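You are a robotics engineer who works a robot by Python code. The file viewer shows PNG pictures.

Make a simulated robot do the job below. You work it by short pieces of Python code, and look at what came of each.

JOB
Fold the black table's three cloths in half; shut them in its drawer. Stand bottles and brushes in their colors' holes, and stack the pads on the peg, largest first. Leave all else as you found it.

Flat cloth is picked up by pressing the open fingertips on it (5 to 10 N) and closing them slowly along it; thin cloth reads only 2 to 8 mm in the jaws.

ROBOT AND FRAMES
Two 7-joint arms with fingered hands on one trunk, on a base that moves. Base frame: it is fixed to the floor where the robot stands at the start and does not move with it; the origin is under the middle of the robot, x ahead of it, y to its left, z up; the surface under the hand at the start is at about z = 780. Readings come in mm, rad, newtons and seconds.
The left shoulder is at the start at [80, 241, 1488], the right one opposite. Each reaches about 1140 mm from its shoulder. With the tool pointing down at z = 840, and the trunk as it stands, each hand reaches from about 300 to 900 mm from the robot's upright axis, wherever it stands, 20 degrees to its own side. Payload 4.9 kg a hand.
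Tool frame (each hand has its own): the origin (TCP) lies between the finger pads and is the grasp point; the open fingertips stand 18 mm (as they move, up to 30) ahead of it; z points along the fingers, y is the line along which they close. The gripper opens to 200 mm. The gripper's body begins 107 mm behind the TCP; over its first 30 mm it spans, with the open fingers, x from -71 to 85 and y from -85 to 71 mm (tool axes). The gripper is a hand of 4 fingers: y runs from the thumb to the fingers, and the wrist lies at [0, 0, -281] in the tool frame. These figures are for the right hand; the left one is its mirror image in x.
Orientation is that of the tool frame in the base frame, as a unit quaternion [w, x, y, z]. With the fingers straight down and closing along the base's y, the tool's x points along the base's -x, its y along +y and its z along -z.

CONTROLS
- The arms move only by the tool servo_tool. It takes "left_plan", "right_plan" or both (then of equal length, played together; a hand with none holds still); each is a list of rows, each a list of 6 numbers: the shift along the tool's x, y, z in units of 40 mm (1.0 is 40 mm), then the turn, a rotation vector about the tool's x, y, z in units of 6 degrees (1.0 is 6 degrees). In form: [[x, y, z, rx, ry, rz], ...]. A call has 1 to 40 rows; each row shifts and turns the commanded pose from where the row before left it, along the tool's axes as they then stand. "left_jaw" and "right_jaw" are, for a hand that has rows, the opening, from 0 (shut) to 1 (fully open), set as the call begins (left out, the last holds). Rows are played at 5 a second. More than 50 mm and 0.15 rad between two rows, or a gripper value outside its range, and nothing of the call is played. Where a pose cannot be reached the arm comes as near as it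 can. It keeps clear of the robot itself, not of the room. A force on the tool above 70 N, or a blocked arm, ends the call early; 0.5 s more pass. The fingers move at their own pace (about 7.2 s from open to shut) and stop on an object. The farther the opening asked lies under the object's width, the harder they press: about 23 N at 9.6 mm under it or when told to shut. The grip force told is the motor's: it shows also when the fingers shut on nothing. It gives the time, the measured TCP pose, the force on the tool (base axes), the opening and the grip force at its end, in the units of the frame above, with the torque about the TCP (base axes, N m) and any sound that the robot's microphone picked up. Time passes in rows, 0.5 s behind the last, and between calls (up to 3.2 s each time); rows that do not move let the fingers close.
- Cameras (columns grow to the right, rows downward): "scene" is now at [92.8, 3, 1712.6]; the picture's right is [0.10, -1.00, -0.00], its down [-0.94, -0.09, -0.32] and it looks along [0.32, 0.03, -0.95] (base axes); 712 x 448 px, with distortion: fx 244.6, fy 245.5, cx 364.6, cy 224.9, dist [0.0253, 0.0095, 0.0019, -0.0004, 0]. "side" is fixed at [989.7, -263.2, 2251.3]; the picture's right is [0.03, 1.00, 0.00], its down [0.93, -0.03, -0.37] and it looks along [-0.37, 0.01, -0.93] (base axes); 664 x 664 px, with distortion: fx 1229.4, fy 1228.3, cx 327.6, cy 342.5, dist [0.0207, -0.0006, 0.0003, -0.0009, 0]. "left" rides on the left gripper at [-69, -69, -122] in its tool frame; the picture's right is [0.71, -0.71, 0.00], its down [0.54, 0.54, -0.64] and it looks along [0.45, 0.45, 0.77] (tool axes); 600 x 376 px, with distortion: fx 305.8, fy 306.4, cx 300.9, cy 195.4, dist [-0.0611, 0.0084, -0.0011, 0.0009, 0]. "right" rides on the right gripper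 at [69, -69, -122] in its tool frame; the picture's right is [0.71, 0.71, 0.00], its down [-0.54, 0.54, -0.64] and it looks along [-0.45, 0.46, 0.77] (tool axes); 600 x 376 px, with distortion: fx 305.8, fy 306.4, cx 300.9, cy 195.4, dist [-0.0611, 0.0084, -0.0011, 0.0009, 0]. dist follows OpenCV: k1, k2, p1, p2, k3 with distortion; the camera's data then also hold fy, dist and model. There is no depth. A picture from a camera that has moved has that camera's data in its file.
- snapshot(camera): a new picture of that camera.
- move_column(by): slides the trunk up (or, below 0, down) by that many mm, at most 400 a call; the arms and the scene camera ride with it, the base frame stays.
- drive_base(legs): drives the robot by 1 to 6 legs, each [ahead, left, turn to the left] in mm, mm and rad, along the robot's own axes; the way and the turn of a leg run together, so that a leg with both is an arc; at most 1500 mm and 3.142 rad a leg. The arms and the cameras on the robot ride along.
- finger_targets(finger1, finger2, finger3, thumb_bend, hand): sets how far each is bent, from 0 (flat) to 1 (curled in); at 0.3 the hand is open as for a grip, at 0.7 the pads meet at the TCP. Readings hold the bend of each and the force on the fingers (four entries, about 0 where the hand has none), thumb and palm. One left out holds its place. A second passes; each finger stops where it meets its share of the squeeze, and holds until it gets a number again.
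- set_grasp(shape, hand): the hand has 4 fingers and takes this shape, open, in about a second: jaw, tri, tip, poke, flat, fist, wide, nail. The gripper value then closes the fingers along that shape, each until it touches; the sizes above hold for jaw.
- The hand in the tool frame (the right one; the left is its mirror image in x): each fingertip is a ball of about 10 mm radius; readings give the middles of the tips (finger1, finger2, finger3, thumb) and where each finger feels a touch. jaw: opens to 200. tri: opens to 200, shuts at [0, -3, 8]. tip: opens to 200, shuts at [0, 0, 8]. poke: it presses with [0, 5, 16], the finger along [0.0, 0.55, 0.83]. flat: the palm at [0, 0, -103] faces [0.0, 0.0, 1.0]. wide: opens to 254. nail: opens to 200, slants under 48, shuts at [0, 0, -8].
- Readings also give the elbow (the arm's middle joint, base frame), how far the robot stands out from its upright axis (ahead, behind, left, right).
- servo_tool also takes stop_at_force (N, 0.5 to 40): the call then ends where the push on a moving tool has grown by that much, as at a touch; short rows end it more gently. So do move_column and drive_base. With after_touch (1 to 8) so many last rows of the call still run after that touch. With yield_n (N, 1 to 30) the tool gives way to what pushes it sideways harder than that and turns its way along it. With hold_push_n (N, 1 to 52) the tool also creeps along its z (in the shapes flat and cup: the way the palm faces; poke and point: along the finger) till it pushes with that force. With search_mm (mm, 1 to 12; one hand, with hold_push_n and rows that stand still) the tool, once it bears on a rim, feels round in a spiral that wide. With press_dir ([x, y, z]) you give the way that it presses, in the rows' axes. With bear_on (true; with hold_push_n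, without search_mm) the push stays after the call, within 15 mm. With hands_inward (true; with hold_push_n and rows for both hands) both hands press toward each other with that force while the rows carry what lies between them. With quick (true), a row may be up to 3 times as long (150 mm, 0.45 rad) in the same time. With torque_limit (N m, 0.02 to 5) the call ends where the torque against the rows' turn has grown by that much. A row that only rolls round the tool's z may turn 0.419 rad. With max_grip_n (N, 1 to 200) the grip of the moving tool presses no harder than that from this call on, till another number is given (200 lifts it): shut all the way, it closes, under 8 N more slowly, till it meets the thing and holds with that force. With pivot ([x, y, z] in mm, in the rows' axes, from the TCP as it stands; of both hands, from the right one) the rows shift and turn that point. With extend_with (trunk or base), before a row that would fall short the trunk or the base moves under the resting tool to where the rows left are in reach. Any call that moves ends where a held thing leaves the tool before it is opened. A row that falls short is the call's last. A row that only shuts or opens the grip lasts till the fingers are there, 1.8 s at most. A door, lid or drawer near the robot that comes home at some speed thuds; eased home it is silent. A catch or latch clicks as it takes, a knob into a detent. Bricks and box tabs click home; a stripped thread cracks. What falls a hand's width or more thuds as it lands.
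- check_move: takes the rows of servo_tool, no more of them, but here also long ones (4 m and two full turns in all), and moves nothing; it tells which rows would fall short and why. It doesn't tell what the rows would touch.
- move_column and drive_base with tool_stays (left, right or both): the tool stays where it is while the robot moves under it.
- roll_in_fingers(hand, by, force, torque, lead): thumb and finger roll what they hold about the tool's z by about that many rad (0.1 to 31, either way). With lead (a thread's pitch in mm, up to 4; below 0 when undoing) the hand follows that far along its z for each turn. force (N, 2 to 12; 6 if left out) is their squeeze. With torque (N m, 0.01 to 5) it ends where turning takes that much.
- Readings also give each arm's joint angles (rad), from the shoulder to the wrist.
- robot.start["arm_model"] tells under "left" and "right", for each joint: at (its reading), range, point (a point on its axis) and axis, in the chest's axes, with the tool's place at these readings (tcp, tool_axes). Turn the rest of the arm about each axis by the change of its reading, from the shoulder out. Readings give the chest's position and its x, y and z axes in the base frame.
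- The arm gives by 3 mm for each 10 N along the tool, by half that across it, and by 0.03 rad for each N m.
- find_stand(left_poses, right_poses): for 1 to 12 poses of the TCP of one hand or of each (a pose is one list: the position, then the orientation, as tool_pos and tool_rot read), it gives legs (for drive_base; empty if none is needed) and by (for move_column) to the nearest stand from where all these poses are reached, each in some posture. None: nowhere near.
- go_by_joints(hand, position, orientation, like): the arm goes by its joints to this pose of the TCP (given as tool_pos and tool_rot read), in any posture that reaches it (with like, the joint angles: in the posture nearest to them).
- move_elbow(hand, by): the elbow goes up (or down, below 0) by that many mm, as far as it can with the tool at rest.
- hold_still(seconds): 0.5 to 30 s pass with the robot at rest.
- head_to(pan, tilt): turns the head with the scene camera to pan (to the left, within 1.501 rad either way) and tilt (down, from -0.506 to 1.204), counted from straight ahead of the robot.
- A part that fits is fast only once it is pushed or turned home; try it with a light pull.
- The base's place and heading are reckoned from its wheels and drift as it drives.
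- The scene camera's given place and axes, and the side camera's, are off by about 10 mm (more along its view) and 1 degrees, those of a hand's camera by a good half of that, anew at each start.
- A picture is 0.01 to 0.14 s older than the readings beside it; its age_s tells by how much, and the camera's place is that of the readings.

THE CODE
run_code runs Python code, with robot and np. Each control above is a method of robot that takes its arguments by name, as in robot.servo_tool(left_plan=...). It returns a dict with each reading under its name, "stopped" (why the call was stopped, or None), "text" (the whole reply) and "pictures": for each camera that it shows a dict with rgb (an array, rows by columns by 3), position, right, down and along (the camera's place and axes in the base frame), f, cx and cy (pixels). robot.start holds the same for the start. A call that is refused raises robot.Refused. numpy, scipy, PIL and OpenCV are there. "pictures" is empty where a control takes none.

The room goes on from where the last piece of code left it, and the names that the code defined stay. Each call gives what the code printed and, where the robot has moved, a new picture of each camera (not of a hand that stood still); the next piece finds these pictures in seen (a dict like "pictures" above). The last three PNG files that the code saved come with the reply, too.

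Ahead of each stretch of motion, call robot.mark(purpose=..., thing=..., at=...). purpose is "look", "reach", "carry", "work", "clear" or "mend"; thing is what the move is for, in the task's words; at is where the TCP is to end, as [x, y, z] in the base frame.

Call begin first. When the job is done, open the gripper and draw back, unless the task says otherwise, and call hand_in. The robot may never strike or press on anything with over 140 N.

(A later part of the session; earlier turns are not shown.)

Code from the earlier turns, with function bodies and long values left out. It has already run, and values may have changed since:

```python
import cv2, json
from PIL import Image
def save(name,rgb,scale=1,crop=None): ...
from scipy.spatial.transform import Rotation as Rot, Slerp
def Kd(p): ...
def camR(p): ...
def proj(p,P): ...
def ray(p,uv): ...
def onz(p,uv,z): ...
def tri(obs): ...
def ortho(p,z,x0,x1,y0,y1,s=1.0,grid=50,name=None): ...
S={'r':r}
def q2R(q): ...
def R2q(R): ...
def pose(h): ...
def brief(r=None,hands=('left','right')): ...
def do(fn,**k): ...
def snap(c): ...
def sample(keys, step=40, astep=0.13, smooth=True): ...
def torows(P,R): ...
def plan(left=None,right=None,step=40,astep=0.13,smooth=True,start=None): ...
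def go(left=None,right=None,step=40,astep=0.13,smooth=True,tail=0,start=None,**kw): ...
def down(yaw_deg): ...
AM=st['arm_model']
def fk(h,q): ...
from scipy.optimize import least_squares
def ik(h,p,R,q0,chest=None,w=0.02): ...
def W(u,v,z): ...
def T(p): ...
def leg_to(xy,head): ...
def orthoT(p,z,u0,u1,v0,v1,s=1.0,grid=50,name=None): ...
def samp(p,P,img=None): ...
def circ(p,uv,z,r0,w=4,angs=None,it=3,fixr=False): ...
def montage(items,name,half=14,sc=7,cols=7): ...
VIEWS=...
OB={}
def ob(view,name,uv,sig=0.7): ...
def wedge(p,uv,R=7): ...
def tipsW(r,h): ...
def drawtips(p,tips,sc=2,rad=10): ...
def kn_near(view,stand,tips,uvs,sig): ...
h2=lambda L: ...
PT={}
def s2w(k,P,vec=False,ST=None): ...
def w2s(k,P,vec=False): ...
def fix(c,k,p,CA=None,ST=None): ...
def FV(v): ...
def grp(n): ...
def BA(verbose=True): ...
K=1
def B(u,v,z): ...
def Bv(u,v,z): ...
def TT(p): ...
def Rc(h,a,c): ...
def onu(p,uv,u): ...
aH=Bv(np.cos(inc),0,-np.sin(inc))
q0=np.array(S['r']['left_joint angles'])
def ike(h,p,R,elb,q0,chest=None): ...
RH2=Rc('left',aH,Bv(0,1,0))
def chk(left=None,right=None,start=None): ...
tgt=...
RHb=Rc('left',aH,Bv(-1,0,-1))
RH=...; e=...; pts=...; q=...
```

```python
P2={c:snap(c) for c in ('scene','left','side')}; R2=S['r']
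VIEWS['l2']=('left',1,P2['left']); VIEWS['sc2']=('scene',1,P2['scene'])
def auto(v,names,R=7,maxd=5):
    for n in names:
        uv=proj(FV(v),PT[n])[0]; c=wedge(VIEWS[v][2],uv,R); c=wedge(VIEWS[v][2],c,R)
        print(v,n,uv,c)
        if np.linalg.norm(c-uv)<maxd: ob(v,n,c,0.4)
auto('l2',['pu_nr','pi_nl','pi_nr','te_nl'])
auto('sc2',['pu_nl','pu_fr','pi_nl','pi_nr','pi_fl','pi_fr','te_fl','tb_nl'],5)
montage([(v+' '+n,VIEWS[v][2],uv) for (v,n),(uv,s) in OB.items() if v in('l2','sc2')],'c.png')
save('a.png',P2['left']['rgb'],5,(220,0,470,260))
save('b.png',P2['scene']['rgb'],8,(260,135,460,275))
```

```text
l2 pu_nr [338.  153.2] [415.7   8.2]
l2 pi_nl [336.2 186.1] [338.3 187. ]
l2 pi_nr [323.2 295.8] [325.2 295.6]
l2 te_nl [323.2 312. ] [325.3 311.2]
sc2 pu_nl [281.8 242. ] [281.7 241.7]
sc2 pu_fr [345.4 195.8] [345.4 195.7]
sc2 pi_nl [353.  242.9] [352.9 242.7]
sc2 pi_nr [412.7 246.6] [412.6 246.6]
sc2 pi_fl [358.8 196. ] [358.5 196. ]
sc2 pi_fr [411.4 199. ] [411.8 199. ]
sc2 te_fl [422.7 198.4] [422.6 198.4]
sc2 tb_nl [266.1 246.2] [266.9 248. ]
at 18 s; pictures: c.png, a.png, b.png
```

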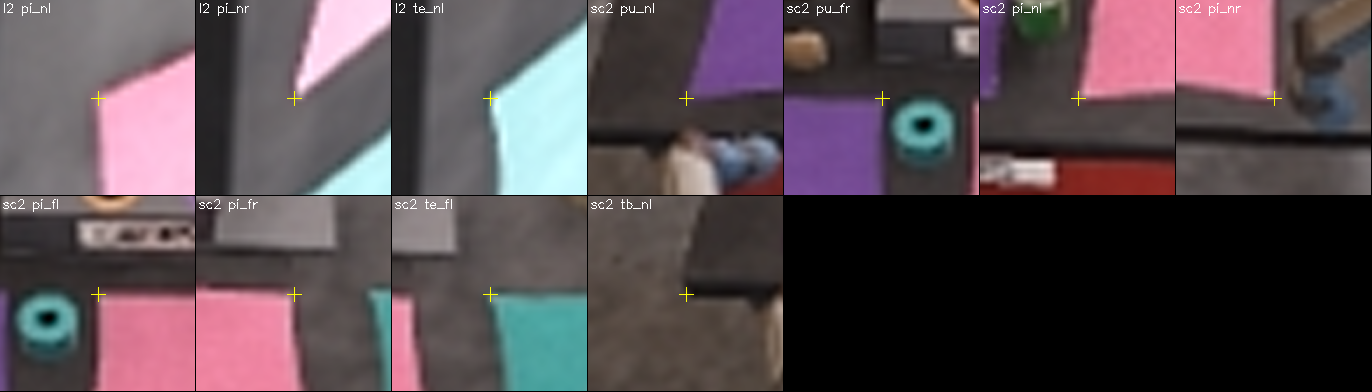

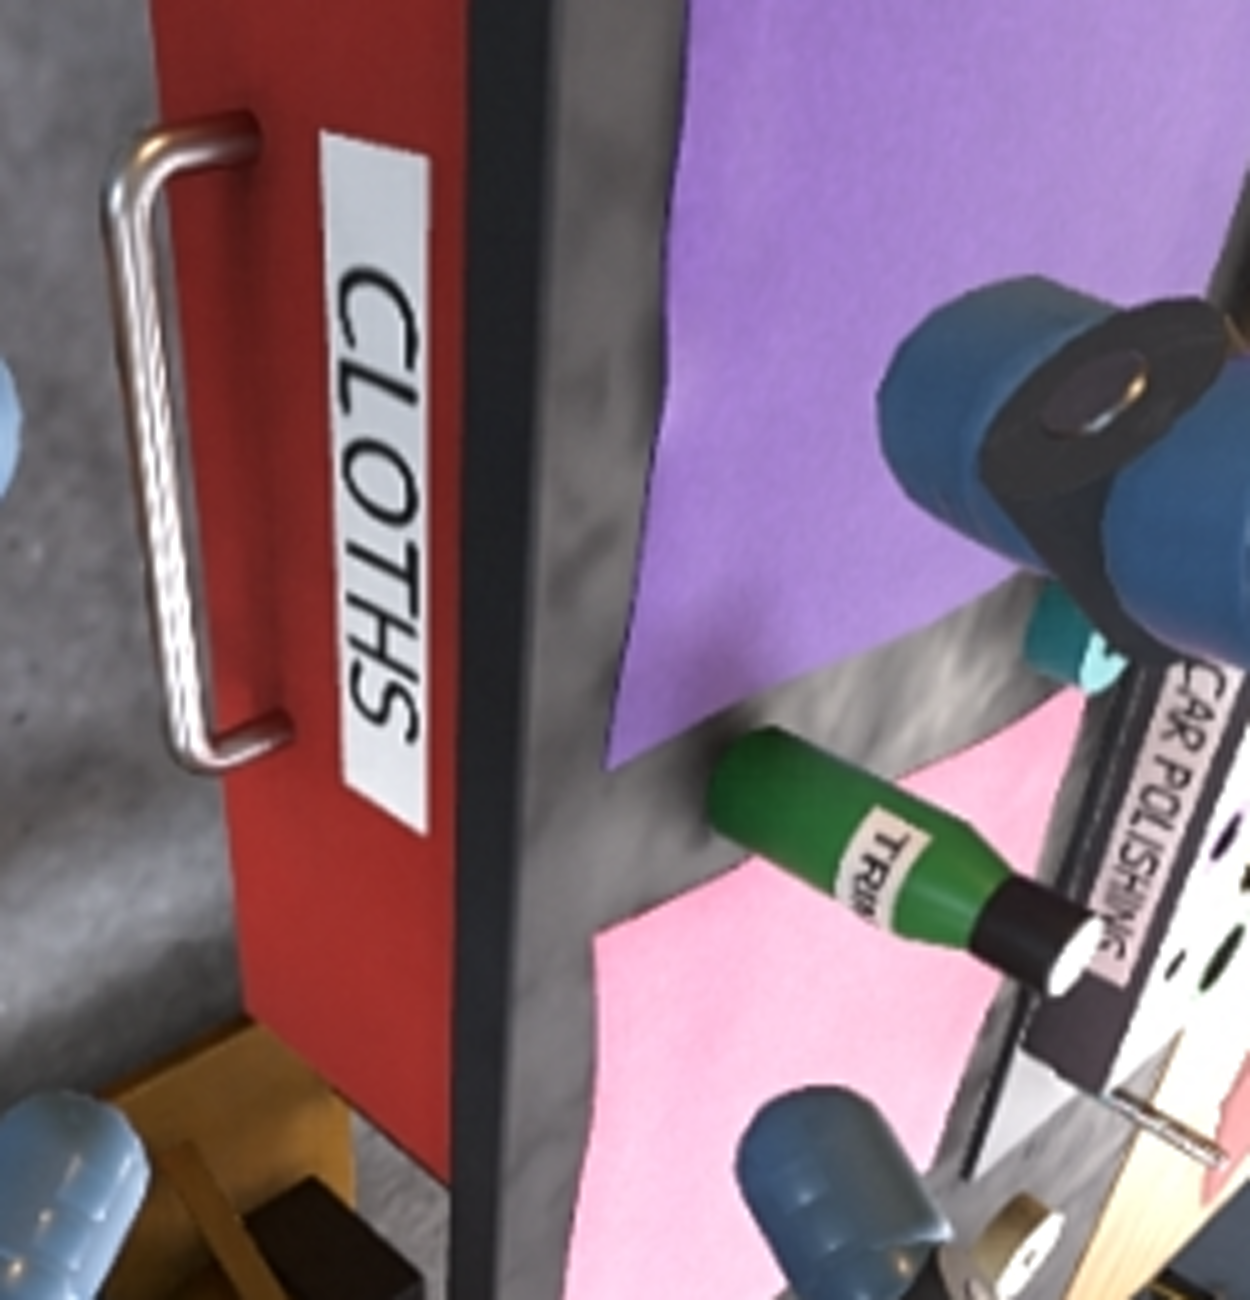

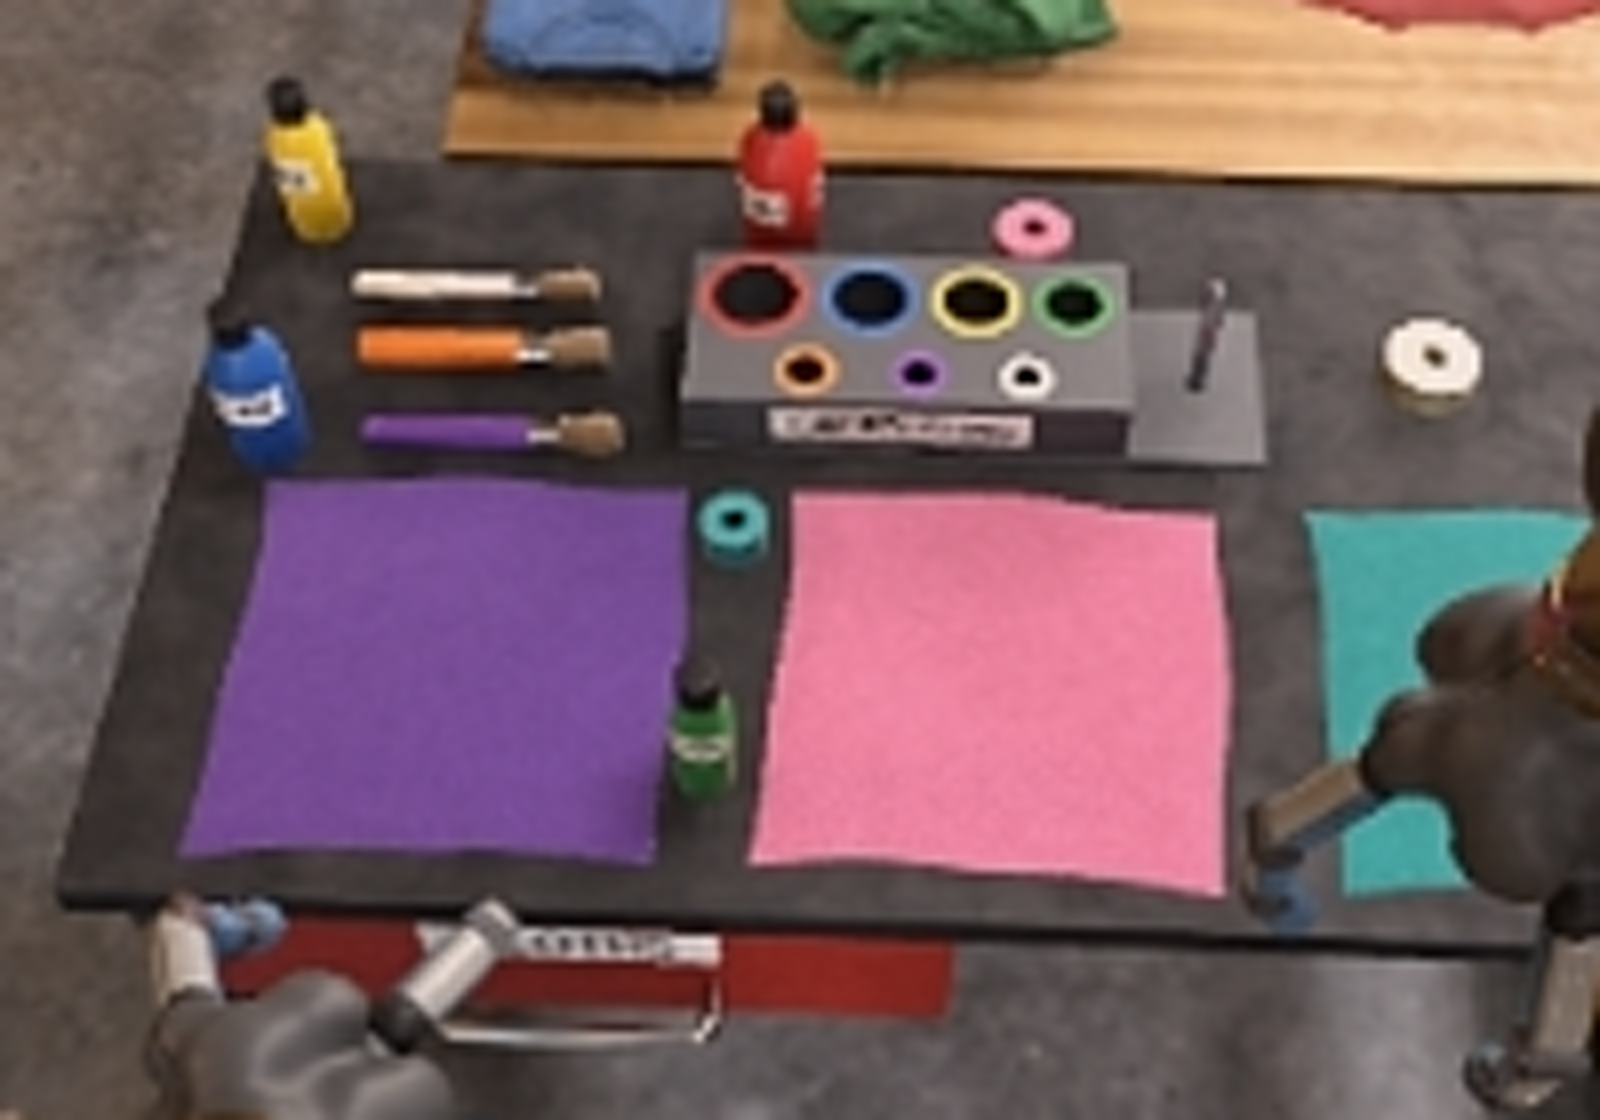

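```python
def px(x,y,s,o=(0,0)): return ((x+.5)/s-.5+o[0],(y+.5)/s-.5+o[1])
del OB[('sc2','tb_nl')]
o=(220,0)
ob('l2','pu_nr',px(607,772,5,o),0.5); ob('l2','p_l',px(248,135,5,o),1); ob('l2','p_r',px(282,727,5,o),1); ob('l2','d_br',px(245,1013,5,o),.7)
ob('l2','cap_green',px(1076,957,5,o),.7); ob('l2','pl_nr',px(970,1178,5,o),1.0); ob('l2','peg',px(1226,1160,5,o),1.0)
o=(260,135)
ob('sc2','d_br',px(950,1018,8,o),.7); ob('sc2','cap_green',px(697,667,8,o),1); ob('sc2','peg',px(1217,286,8,o),.7); ob('sc2','pl_nr',px(1268,463,8,o),.5)
ob('side1','cap_green',(438.3,268.7),1); ob('side1','peg',(142.3,445),.7)
del OB[('side1','pl_fr')]; del PT['d_br']
BA()
for n in ('p_l','p_r','h_l','h_r','d_br','cap_green','peg','pl_nr','pu_nr','pu_nl','pu_fr','pi_nl','pi_nr','pi_fl','pi_fr','te_nl','te_nr','te_fl'): print(n,T(PT[n]))
zb=(PT['p_l'][2]+PT['p_r'][2])/2
o=(220,0)
print('bar',T(onz(FV('l2'),[px(135,280,5,o),px(160,480,5,o),px(183,680,5,o)],zb)),'edges',T(onz(FV('l2'),[px(132,480,5,o),px(187,480,5,o)],zb)))
print('pu_fl',T(onz(FV('sc2'),px(267,479,8,(260,135)),781)))
```

```text
l0 rms 0.20 []
sc1 rms 0.29 []
sc2 rms 0.24 []
side1 rms 0.15 []
side1 known rms 1.01
sc0 rms 0.25 []
l1 rms 0.24 []
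l1 known rms 1.55
l2 rms 0.29 []
r1 rms 0.36 []
r1 known rms 1.36
r0 rms 0.10 []
{'scene': array([-0.7,  1. , -5.4,  6.3,  2.4,  9.1]), 'side': array([  4.2, -10.2,   3.8,  -6. ,   2.7, -11.1]), 'left': array([ -4. ,   3.3,  -6. ,   8.3,   0.5, -10.1]), 'right': array([-0.2,  0.7, -1.6,  4.2,  0.7, -6.6])}
{0: array([0., 0., 0.]), 1: array([ 2.2, -0.3, -6.2])}
{'cloth': np.float64(782.3970683096161), 'ring': np.float64(830.6730426406046)}
p_l [269.  143.1 673.3]
p_r [268.7 -15.9 672.6]
h_l [237.  145.9 670. ]
h_r [235.  -15.  677.8]
d_br [ 269.5 -154.8  634.3]
cap_green [345.  -12.  886.5]
peg [ 643.3 -303.2  875.8]
pl_nr [ 580.2 -344.8  788.2]
pu_nr [287.5  14.4 783.3]
pu_nl [282.5 274.6 782.7]
pu_fr [550.5  16.1 782.2]
pi_nl [289.  -38.4 782.8]
pi_nr [ 280.3 -298.4  782.2]
pi_fl [551.7 -50.5 782.2]
pi_fr [ 543.  -310.5  781.7]
te_nl [ 284.2 -362.6  782.3]
te_nr [ 284.7 -623.   782.4]
te_fl [ 546.7 -365.7  783.8]
bar [[235.5 117.1 673. ]
 [236.3  68.8 673. ]
 [236.5  12.1 673. ]] edges [[228.3  71.  673. ]
 [244.2  66.6 673. ]]
pu_fl [[550.2 277.6 781. ]]
at 18 s; pictures: none, as the robot has not moved
```

```python
def RHf(i,yaw=0):
    i=np.radians(i); y=np.radians(yaw)
    return Rc('left',Bv(np.cos(i)*np.cos(y),np.cos(i)*np.sin(y),-np.sin(i)),Bv(-np.sin(y),np.cos(y),0))
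for i0,i1,v,ue in [(42,42,105,-15),(45,45,105,-15),(50,50,105,-15),(42,52,105,-35),(42,52,80,-15),(45,55,105,-65)]:
    print(i0,i1,v,ue,chk(left=[(B(180,v,725),RHf(i0)),(B(236,v,673),None),(B(ue,v,673),RHf(i1))]).split('\n')[0])
```

```text
42 42 105 -15 every row is in reach
45 45 105 -15 every row is in reach
50 50 105 -15 every row is in reach
42 52 105 -35 every row is in reach
42 52 80 -15 every row is in reach
45 55 105 -65 every row is in reach
at 18 s; pictures: scene, side
```

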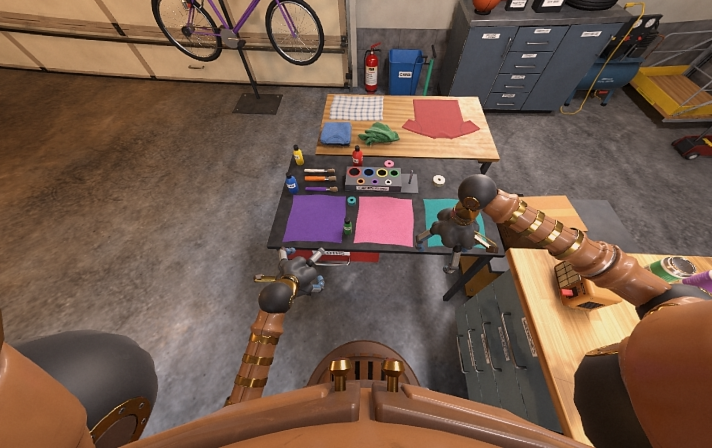

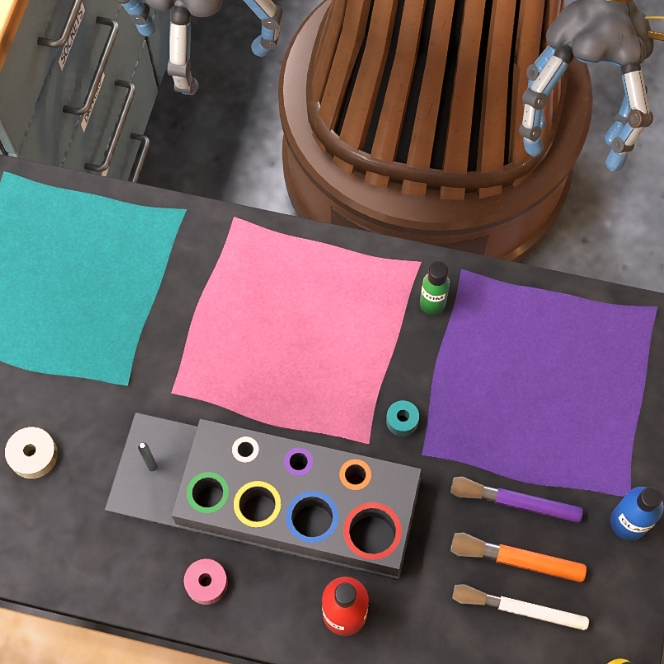

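```python
RH=RHf(42); aH=RH.apply([0,0,1]); pH=B(236,95,673)
robot.mark(purpose="reach",thing="drawer handle",at=pH.tolist())
go(left=[(pH-aH*110,RH),(pH-aH*45,RH)],step=[30,22],left_jaw=0.22); brief(hands=['left'])
print(TT(pose('left')[0]),TT(pH-aH*45))
p=fix('left',K,snap('left'))
def drawpts(p,pts,sc=2,name=None,lines=()):
    im=cv2.resize(p['rgb'],None,fx=sc,fy=sc,interpolation=cv2.INTER_CUBIC)
    if len(pts):
      for uv in proj(p,pts):
        if np.isfinite(uv).all(): cv2.drawMarker(im,tuple(int(round(v)) for v in (uv+.5)*sc-.5),(255,255,0),cv2.MARKER_CROSS,10,1)
    for L in lines:
        uv=proj(p,L)
        if np.isfinite(uv).all(): cv2.polylines(im,[np.round(((uv+.5)*sc-.5)*16).astype(np.int32)],False,(0,255,0),1,cv2.LINE_AA,4)
    if name: Image.fromarray(im).save(name)
    return im
drawpts(p,[W(236,v,673) for v in range(-15,146,20)]+[PT['p_r'],PT['p_l']],2,'a.png');
```

```text
t 20.3 stopped: None base [-340.0, -16.6, -0.24] chest z 1488.3
  left pos [217.7, 38.8, 702.9] q [-0.104, 0.79, -0.461, 0.39] F [-2.6, 1.4, -0.3] open 43.5 grip 0.2 ff [0.0, 0.0, 0.0, 0.1, 0.0, 0.0]
     joints [-0.099, -0.396, -0.049, 1.651, -0.239, -0.435, -2.073] elbow [-334.0, 241.0, 1060.0]
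[201.8  95.5 702.9] [202.6  95.  703.1]
at 20 s; pictures: scene, left, side, a.png
```

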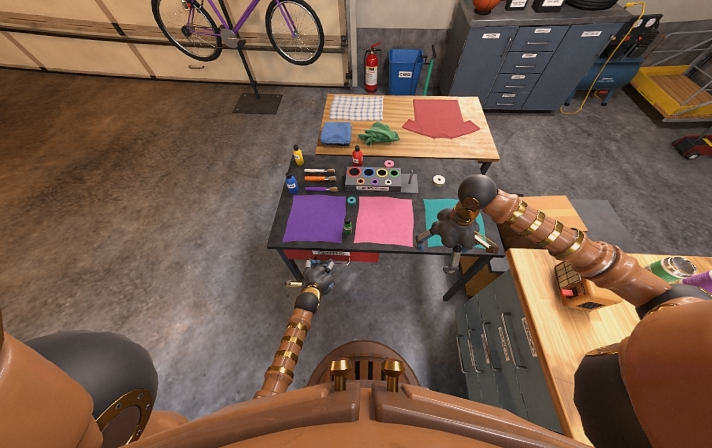

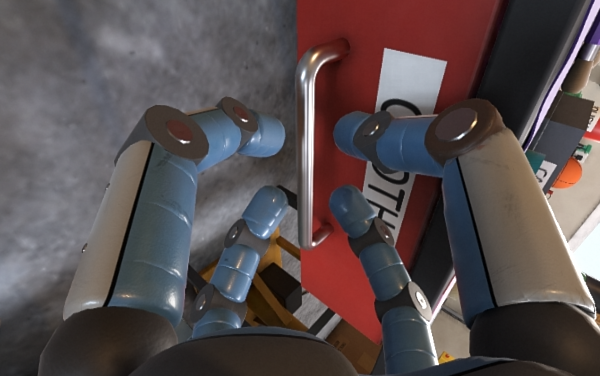

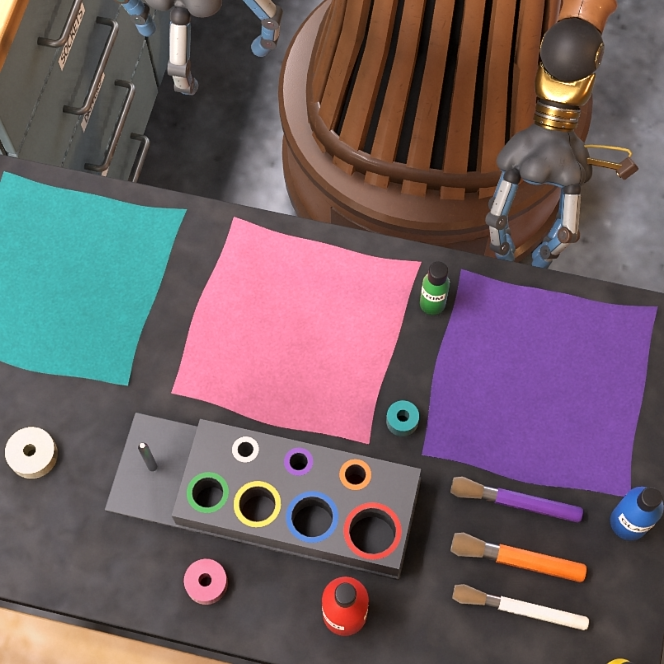

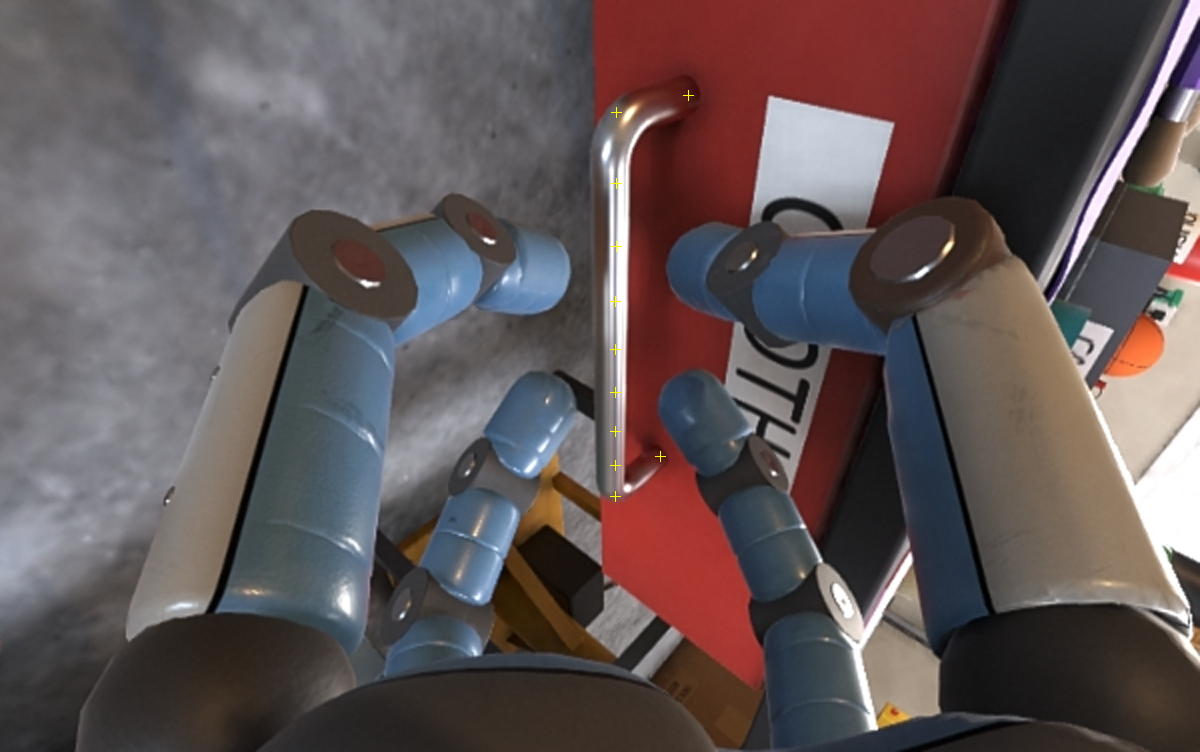

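```python
P3=p; R3=S['r']
go(left=[(pH-aH*2+Bv(-0.6,0,-0.7),RH)],step=12,stop_at_force=8); brief(hands=['left'])
do('servo_tool',left_plan=[[0]*6],left_jaw=0.0); brief(hands=['left'])
print(S['r']['left_fingertips'],TT(pose('left')[0]))
```

```text
t 22.4 stopped: None base [-340.0, -16.5, -0.24] chest z 1488.3
  left pos [248.9, 29.3, 674.4] q [-0.105, 0.789, -0.46, 0.394] F [-2.5, 3.1, 0.3] open 43.5 grip 0.1 ff [0.0, 0.1, 0.1, 0.0, 0.0, 0.0]
     joints [-0.087, -0.304, -0.056, 1.508, -0.265, -0.374, -2.047] elbow [-297.0, 227.0, 1049.0]
t 24.6 stopped: None base [-339.8, -16.6, -0.24] chest z 1488.2
  left pos [251.9, 28.7, 671.9] q [-0.103, 0.789, -0.46, 0.395] F [6.4, 0.1, -2.2] open 13.9 grip 23.3 ff [17.0, 18.1, 19.0, 0.0, 21.0, 0.0]
     joints [-0.094, -0.298, -0.047, 1.497, -0.255, -0.367, -2.053] elbow [-294.0, 227.0, 1049.0]
  ! left_touch: [[-10.7, 0.7, 3.0], [-1.4, 10.1, 3.3], [6.5, -0.3, 4.1], [-2.1, -7.3, 2.6]]
[[-16.2, 3.7, 6.2], [-4.7, 14.0, 6.5], [11.0, -1.7, 6.1], [-0.3, -12.5, 6.0]] [237.4  94.8 671.9]
at 25 s; pictures: scene, left, side
```

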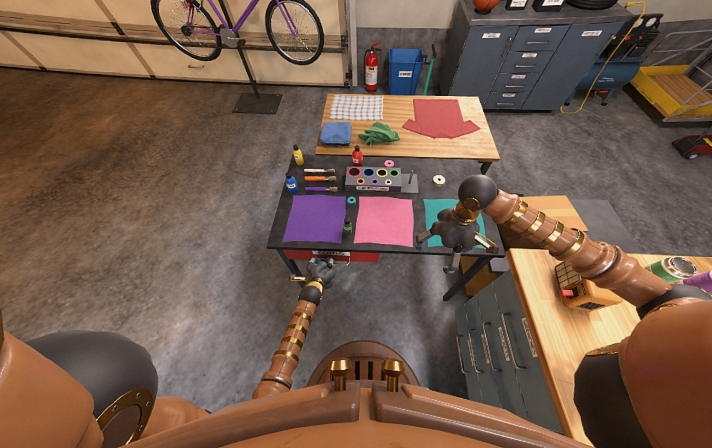

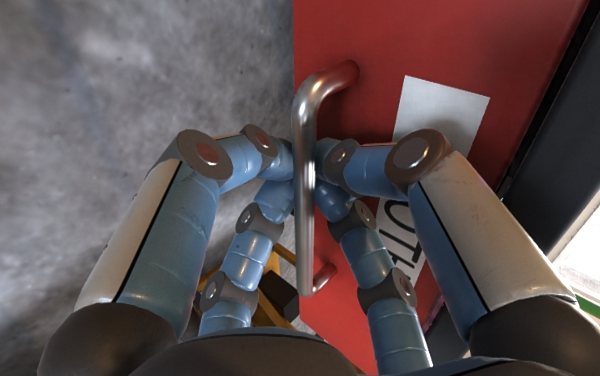

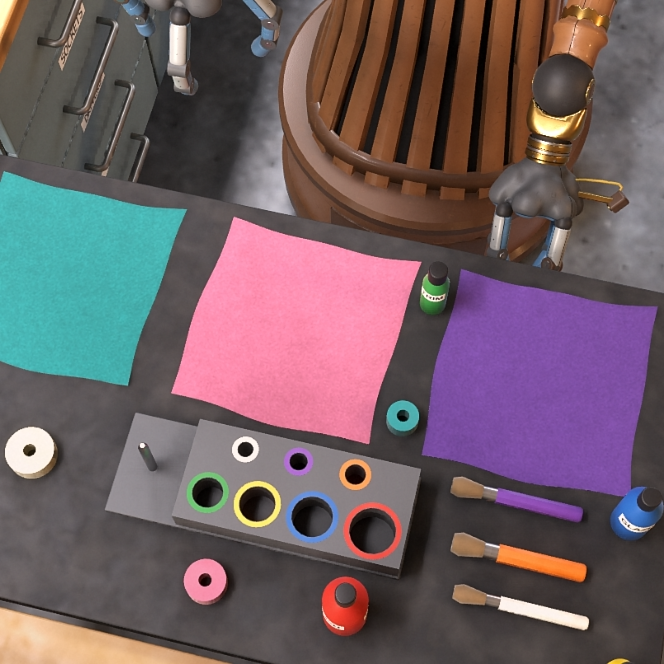

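```python
robot.mark(purpose="work",thing="drawer",at=B(-20,95,673).tolist())
r=go(left=[(B(206,95,672.5),RH)],step=8,stop_at_force=40); brief(hands=['left']); print(TT(pose('left')[0]))
if not r['stopped'] and r['left_opening']>8:
    r=go(left=[(B(60,95,672.5),RH)],step=16); brief(hands=['left']); print(TT(pose('left')[0]))
```

```text
t 26.4 stopped: None base [-340.0, -16.6, -0.24] chest z 1488.2
  left pos [223.0, 36.7, 671.6] q [-0.102, 0.789, -0.459, 0.395] F [9.4, -1.9, -7.2] open 13.9 grip 23.3 ff [20.5, 20.2, 21.9, 0.0, 24.2, 0.1]
     joints [-0.089, -0.36, -0.054, 1.539, -0.274, -0.349, -2.035] elbow [-320.0, 235.0, 1055.0]
  ! left_touch: [[-10.8, -1.6, 2.5], [0.0, 11.0, 3.6], [7.2, 1.2, 3.4], [-2.3, -9.2, 3.1]]
[207.4  94.9 671.6]
t 29.1 stopped: None base [-339.9, -16.5, -0.24] chest z 1488.2
  left pos [81.4, 75.6, 671.7] q [-0.106, 0.789, -0.458, 0.395] F [11.2, -0.8, -7.4] open 14.2 grip 23.1 ff [18.7, 19.3, 20.8, 0.0, 22.0, 0.0]
     joints [0.016, -0.641, -0.103, 1.674, -0.379, -0.201, -2.004] elbow [-436.0, 247.0, 1105.0]
  ! left_touch: [[-11.0, 0.8, 3.2], [-1.6, 10.3, 2.8], [5.5, -0.8, 4.6], [-1.1, -8.5, 3.0]]
[ 60.6  94.8 671.7]
at 29 s; pictures: scene, left, side
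```

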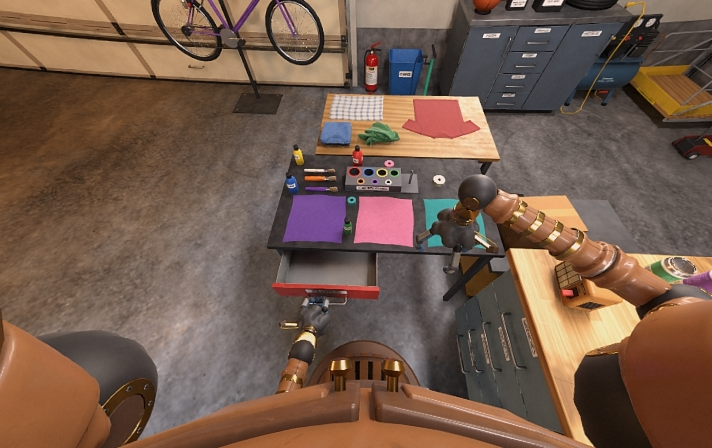

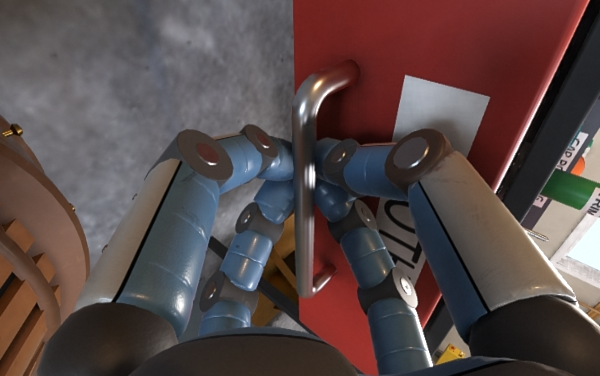

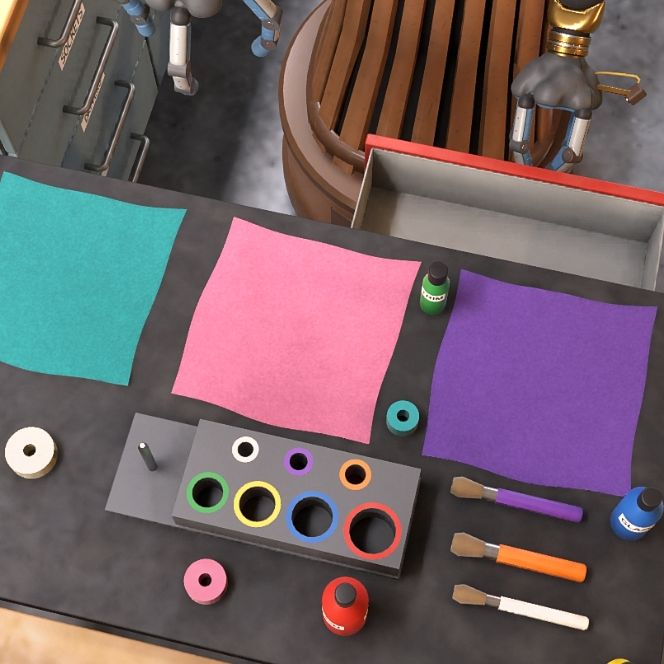

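```python
print(chk(left=[(B(-45,95,671.7),RHf(53))]).split('\n')[0])
r=go(left=[(B(-45,95,671.7),RHf(53))],step=10,stop_at_force=12); brief(hands=['left']); print(TT(pose('left')[0]))
```

```text
every row is in reach
t 33.7 stopped: None base [-339.9, -16.6, -0.24] chest z 1488.7
  left pos [-20.8, 103.9, 671.3] q [-0.083, 0.82, -0.477, 0.306] F [12.4, 0.1, -13.6] open 14.2 grip 23.0 ff [19.9, 20.8, 21.4, 0.0, 21.7, 0.1]
     joints [-0.072, -0.801, -0.089, 1.815, -0.321, -0.384, -2.011] elbow [-486.0, 285.0, 1148.0]
  ! left_touch: [[-11.4, 0.9, 2.5], [-2.1, 10.9, 3.2], [5.1, -0.9, 3.4], [-0.6, -7.0, 2.9]]
[-45.5  94.9 671.3]
at 34 s; pictures: scene, left, side
```

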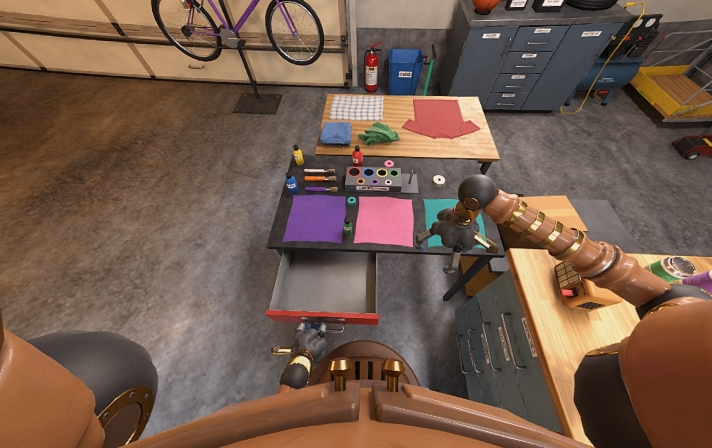

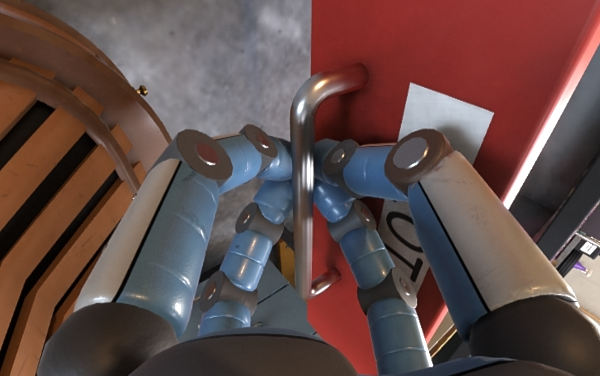

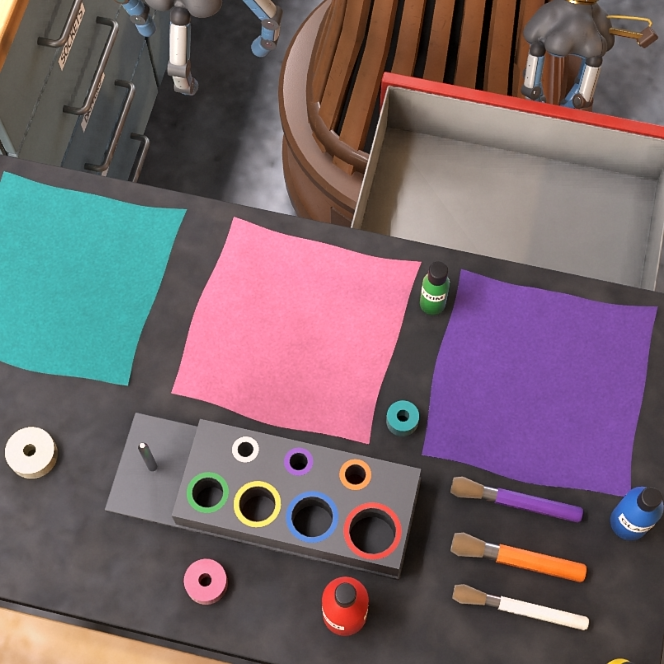

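```python
P4={c:snap(c) for c in ('scene','side')}
sdF=fix('side',None,P4['side']); scF=fix('scene',K,P4['scene'])
save('a.png',P4['side']['rgb'],4,(340,50,664,310))
save('b.png',P4['scene']['rgb'],8,(255,235,395,335))
print('top',T(onz(sdF,[(385,72.5),(381,86),(389,88),(660,137),(352,228)],752)))
print('floor',onu(sdF,[(388,128),(657,181)],8))
RL=Rc('left',[0,0,-1],Bv(-1,1,0)); RRt=Rc('right',[0,0,-1],Bv(-1,-1,0))
a=pose('left')[1].apply([0,0,1]); p=pose('left')[0]
print(chk(left=[(p-a*35,None),(B(-60,130,830),RHf(62)),(B(150,190,950),RL),(B(380,235,900),RL),(B(416,235,800),RL)]))
print(chk(right=[(B(380,55,960),RRt),(B(416,55,800),RRt)]))
```

```text
top [[ -11.3 -152.1  752. ]
 [  12.6 -152.7  752. ]
 [  13.3 -140.8  752. ]
 [   6.3  248.5  752. ]
 [ 245.9 -141.8  752. ]]
floor [[   8.  -138.9  638. ]
 [   8.   271.6  640. ]]
left hand would fall short: row 3 (row 3: joint 1 at its end (1 is at the shoulder); short by 222.0 mm and 0.0 rad; another posture of the arm reaches the last pose; with extend_with the robot looks for a place from which the rows are in reach)
left fingertips at the last pose, as now bent (base frame): [[441.0, 117.0, 797.0], [450.0, 104.0, 797.0], [468.0, 116.0, 797.0], [461.0, 128.0, 796.0]]
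every row is in reach
right fingertips at the last pose, as now bent (base frame): [[346.0, -39.0, 792.0], [432.0, 9.0, 792.0], [481.0, -76.0, 792.0], [395.0, -125.0, 792.0]]
at 34 s; pictures: scene, side, a.png, b.png
```

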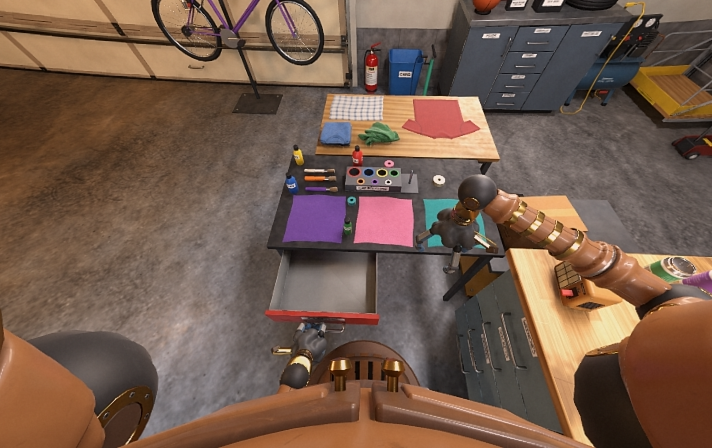

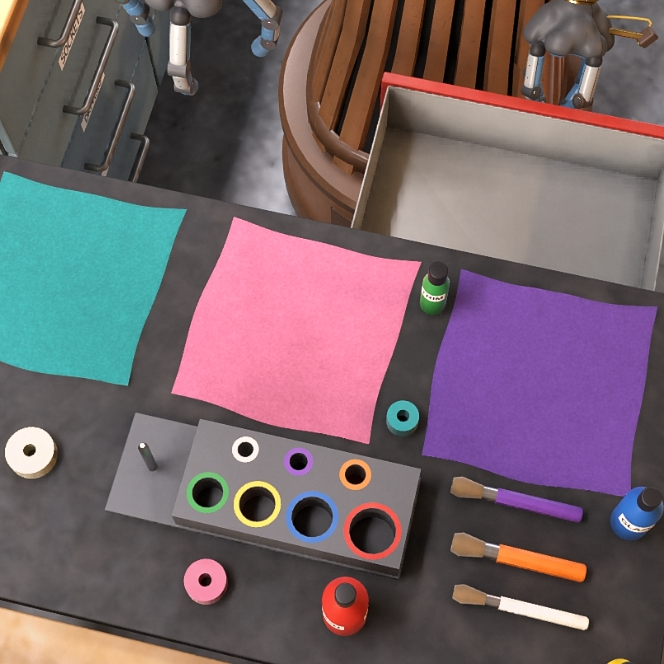

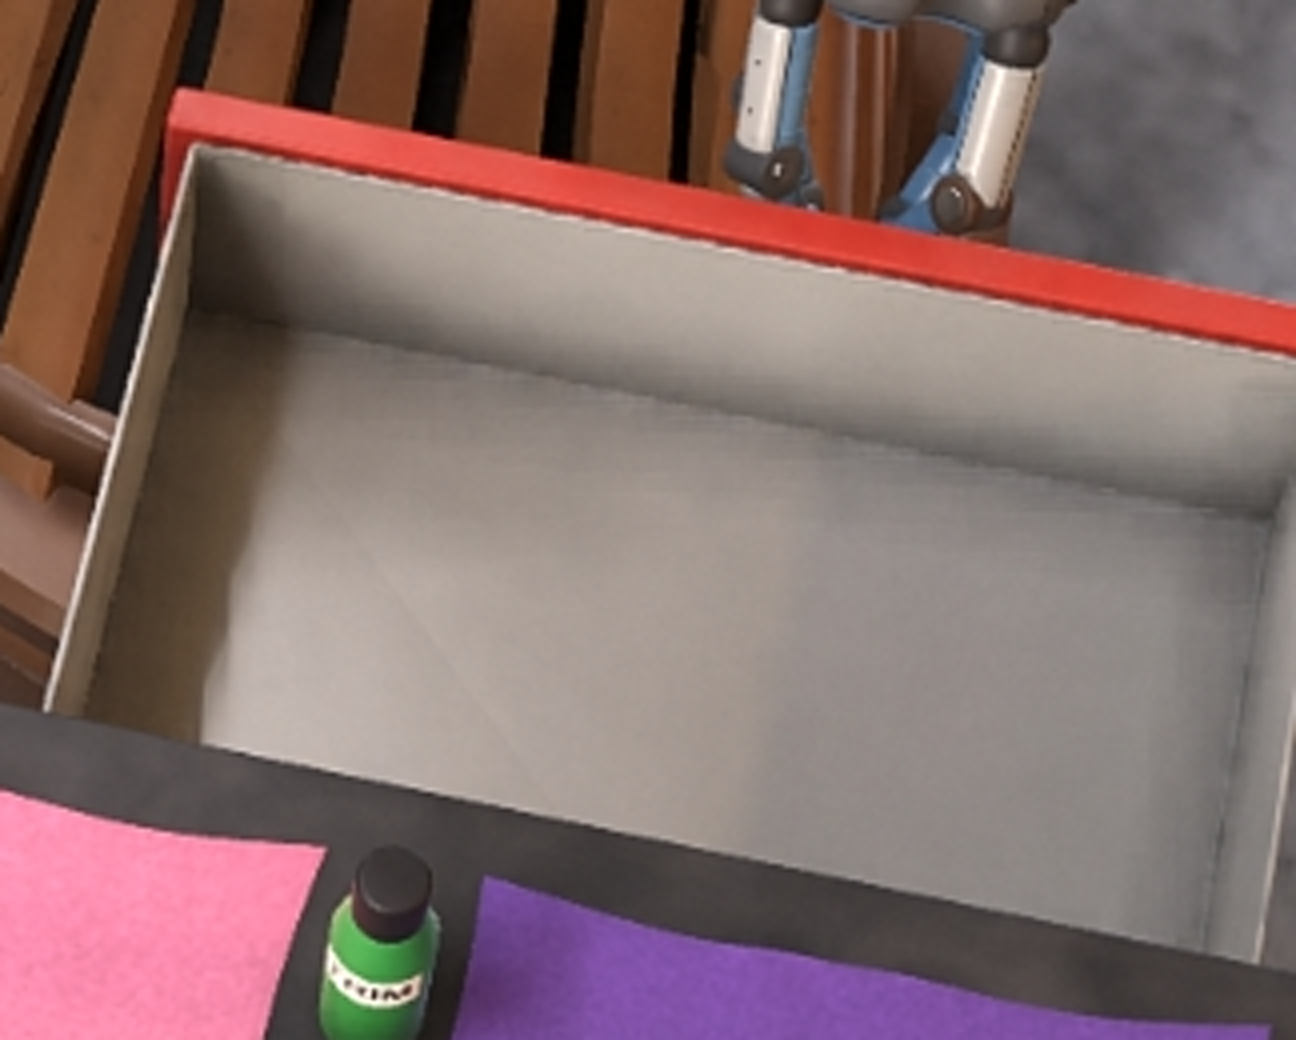

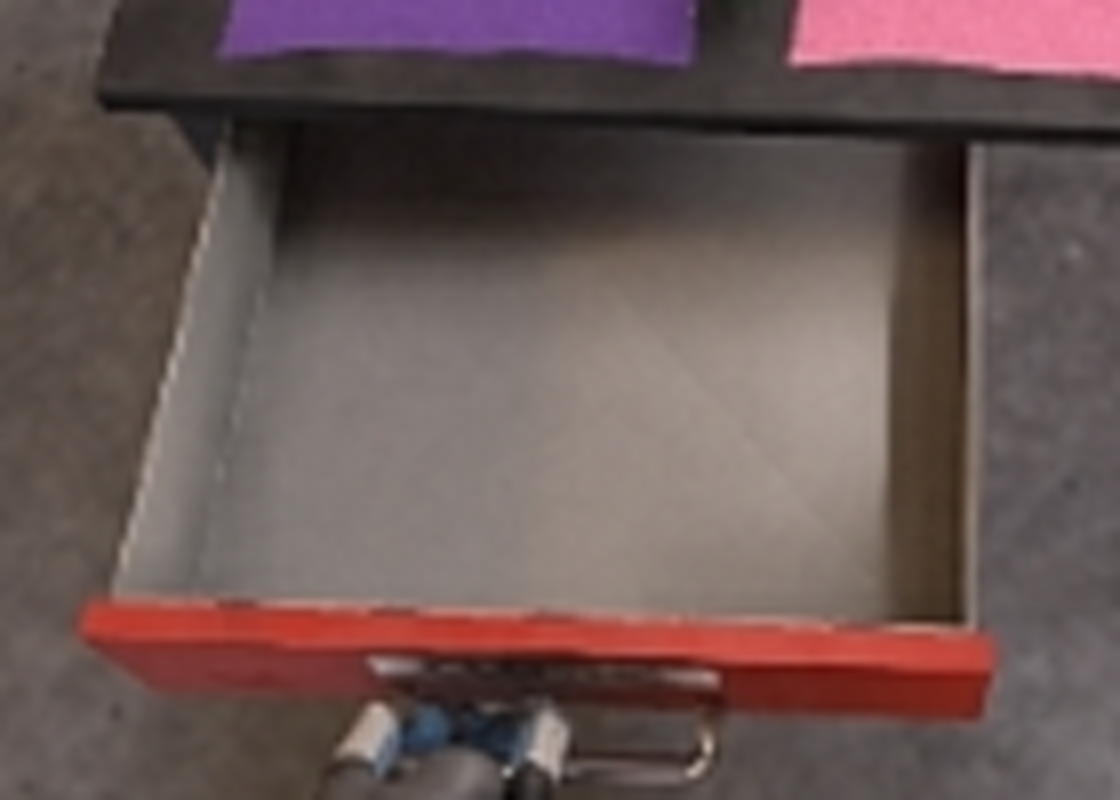

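```python
robot.mark(purpose="clear",thing="drawer handle",at=B(-40,150,900).tolist())
do('servo_tool',left_plan=[[0]*6],left_jaw=0.2); brief(hands=['left'])
a=pose('left')[1].apply([0,0,1]); p=pose('left')[0]
w=[(p-a*38,None),(B(-72,115,800),RHf(56)),(B(-10,160,900),RHf(58))]
print(chk(left=w).split('\n')[0])
go(left=w,step=[20,35,40]); brief(hands=['left'])
robot.mark(purpose="reach",thing="purple cloth",at=B(416,55,800).tolist())
do('finger_targets',hand='right',finger2=1.0,thumb_bend=1.0,finger1=0.6,finger3=0.6)
r=S['r']; print(r['right_bend'],r['right_fingertips'],r['right_opening'],r['right_finger forces'],r['right_shape'])
```

```text
t 36.1 stopped: None base [-340.1, -16.5, -0.24] chest z 1488.8
  left pos [-19.4, 104.7, 664.2] q [-0.082, 0.819, -0.478, 0.307] F [-2.9, 1.7, -0.7] open 45.5 grip 16.1 ff [0.0, 0.0, 1.7, 0.0, 0.0, 0.0]
     joints [-0.079, -0.785, -0.084, 1.791, -0.319, -0.375, -2.005] elbow [-481.0, 286.0, 1144.0]
  ! left_touch: [-, -, [52.2, -5.5, -3.7], -]
every row is in reach
t 38.6 stopped: None base [-340.0, -16.6, -0.24] chest z 1488.2
  left pos [26.2, 157.3, 911.8] q [-0.068, 0.832, -0.485, 0.262] F [-0.6, 0.3, -0.8] open 41.5 grip 0.0 ff [0.0, 0.0, 0.1, 0.0, 0.0, 0.0]
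     joints [-0.326, -0.93, 0.152, 2.506, 0.0, -1.044, -2.115] elbow [-485.0, 383.0, 1188.0]
[0.58, 0.64, 0.58, 0.65] [[39.0, -0.8, 9.5], [0.1, 30.6, 1.6], [-38.7, 0.0, 8.8], [0.5, -11.6, -3.0]] 27.3 [0.0, 0.0, 0.0, 0.0, 0.0, 0.1] fingers
at 40 s; pictures: scene, right, left, side
```

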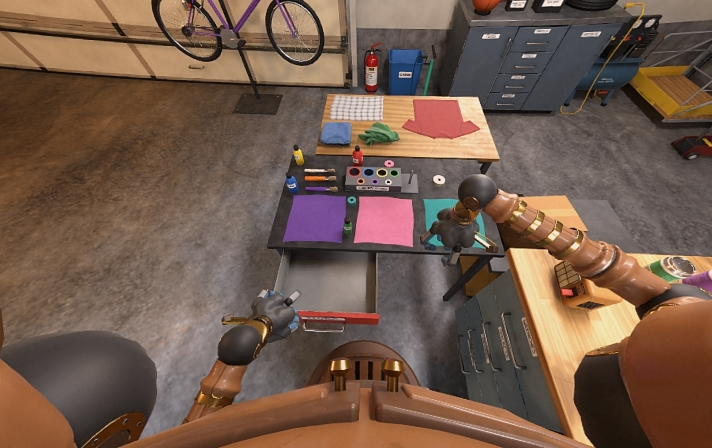

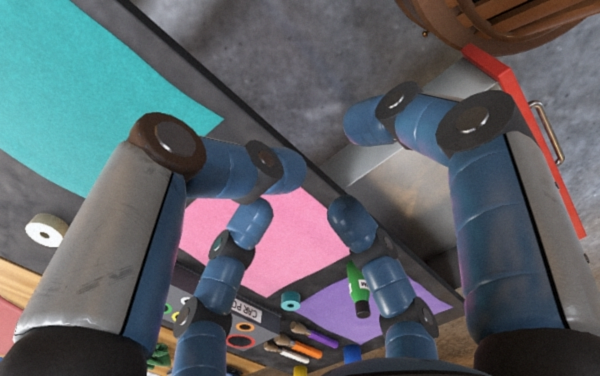

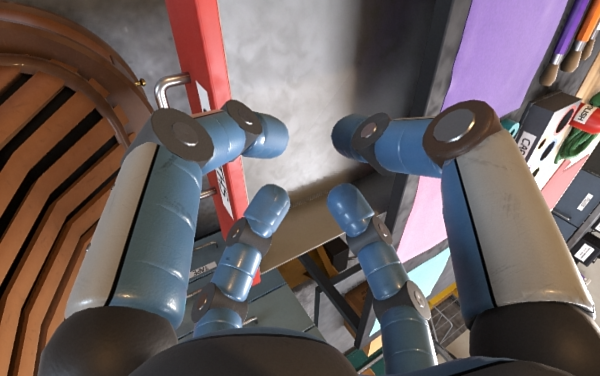

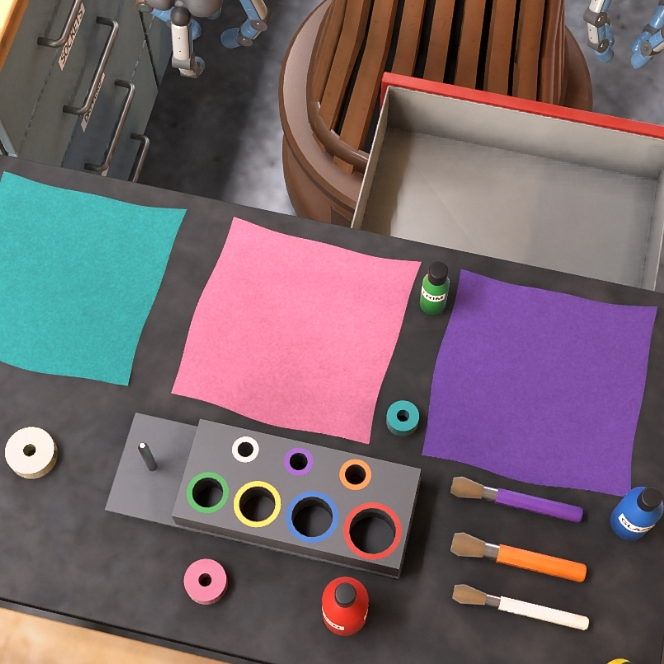

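```python
q0=np.array(S['r']['left_joint angles'])
cp,cR=np.array(S['r']['chest position']),np.array(S['r']['chest axes']).T
tg=(385,235,950)
q,e,pts=ike('left',B(*tg),RL,B(60,400,1200),[0.7,0.8,-1.3,1.3,0.6,-1.6,-1.0]); print(np.round(q,2).tolist(),e,TT(pts[3]))
for s in np.linspace(0,1,9):
    a,b,pts=fk('left',q0+(q-q0)*s); print(s,TT(cR@a+cp),TT(cR@pts[3]+cp))
x=robot.snapshot(camera='right'); print(x.keys()); print(x['text'])
save('a.png',x['pictures']['right']['rgb'],2)
```

```text
[0.88, 0.91, -1.38, 1.47, 0.9, -1.66, -1.1] 0.004005154955019449 [   1.8  394.  1221.3]
0.0 [-16.8 159.4 912.7] [-569.8  241.6 1187.4]
0.125 [ 42.8  39.2 886.9] [-505.9  173.6 1118.9]
0.25 [121.8 -63.3 901. ] [-418.3  127.5 1070.8]
0.375 [ 201.4 -132.   935.2] [-317.7  110.1 1044.7]
0.5 [ 270.5 -159.5  966.7] [-216.2  123.6 1040.8]
0.625 [ 326.3 -140.6  979.8] [-125.2  165.8 1058.5]
0.75 [368.8 -69.5 972.2] [ -54.7  231.  1096.1]
0.875 [392.6  57.4 955.4] [ -11.2  310.6 1151.3]
1.0 [385. 235. 950.] [   1.8  394.  1221.3]
dict_keys(['stopped', 'text', 'taken', 'pictures'])
taken
at 40 s; pictures: a.png
```

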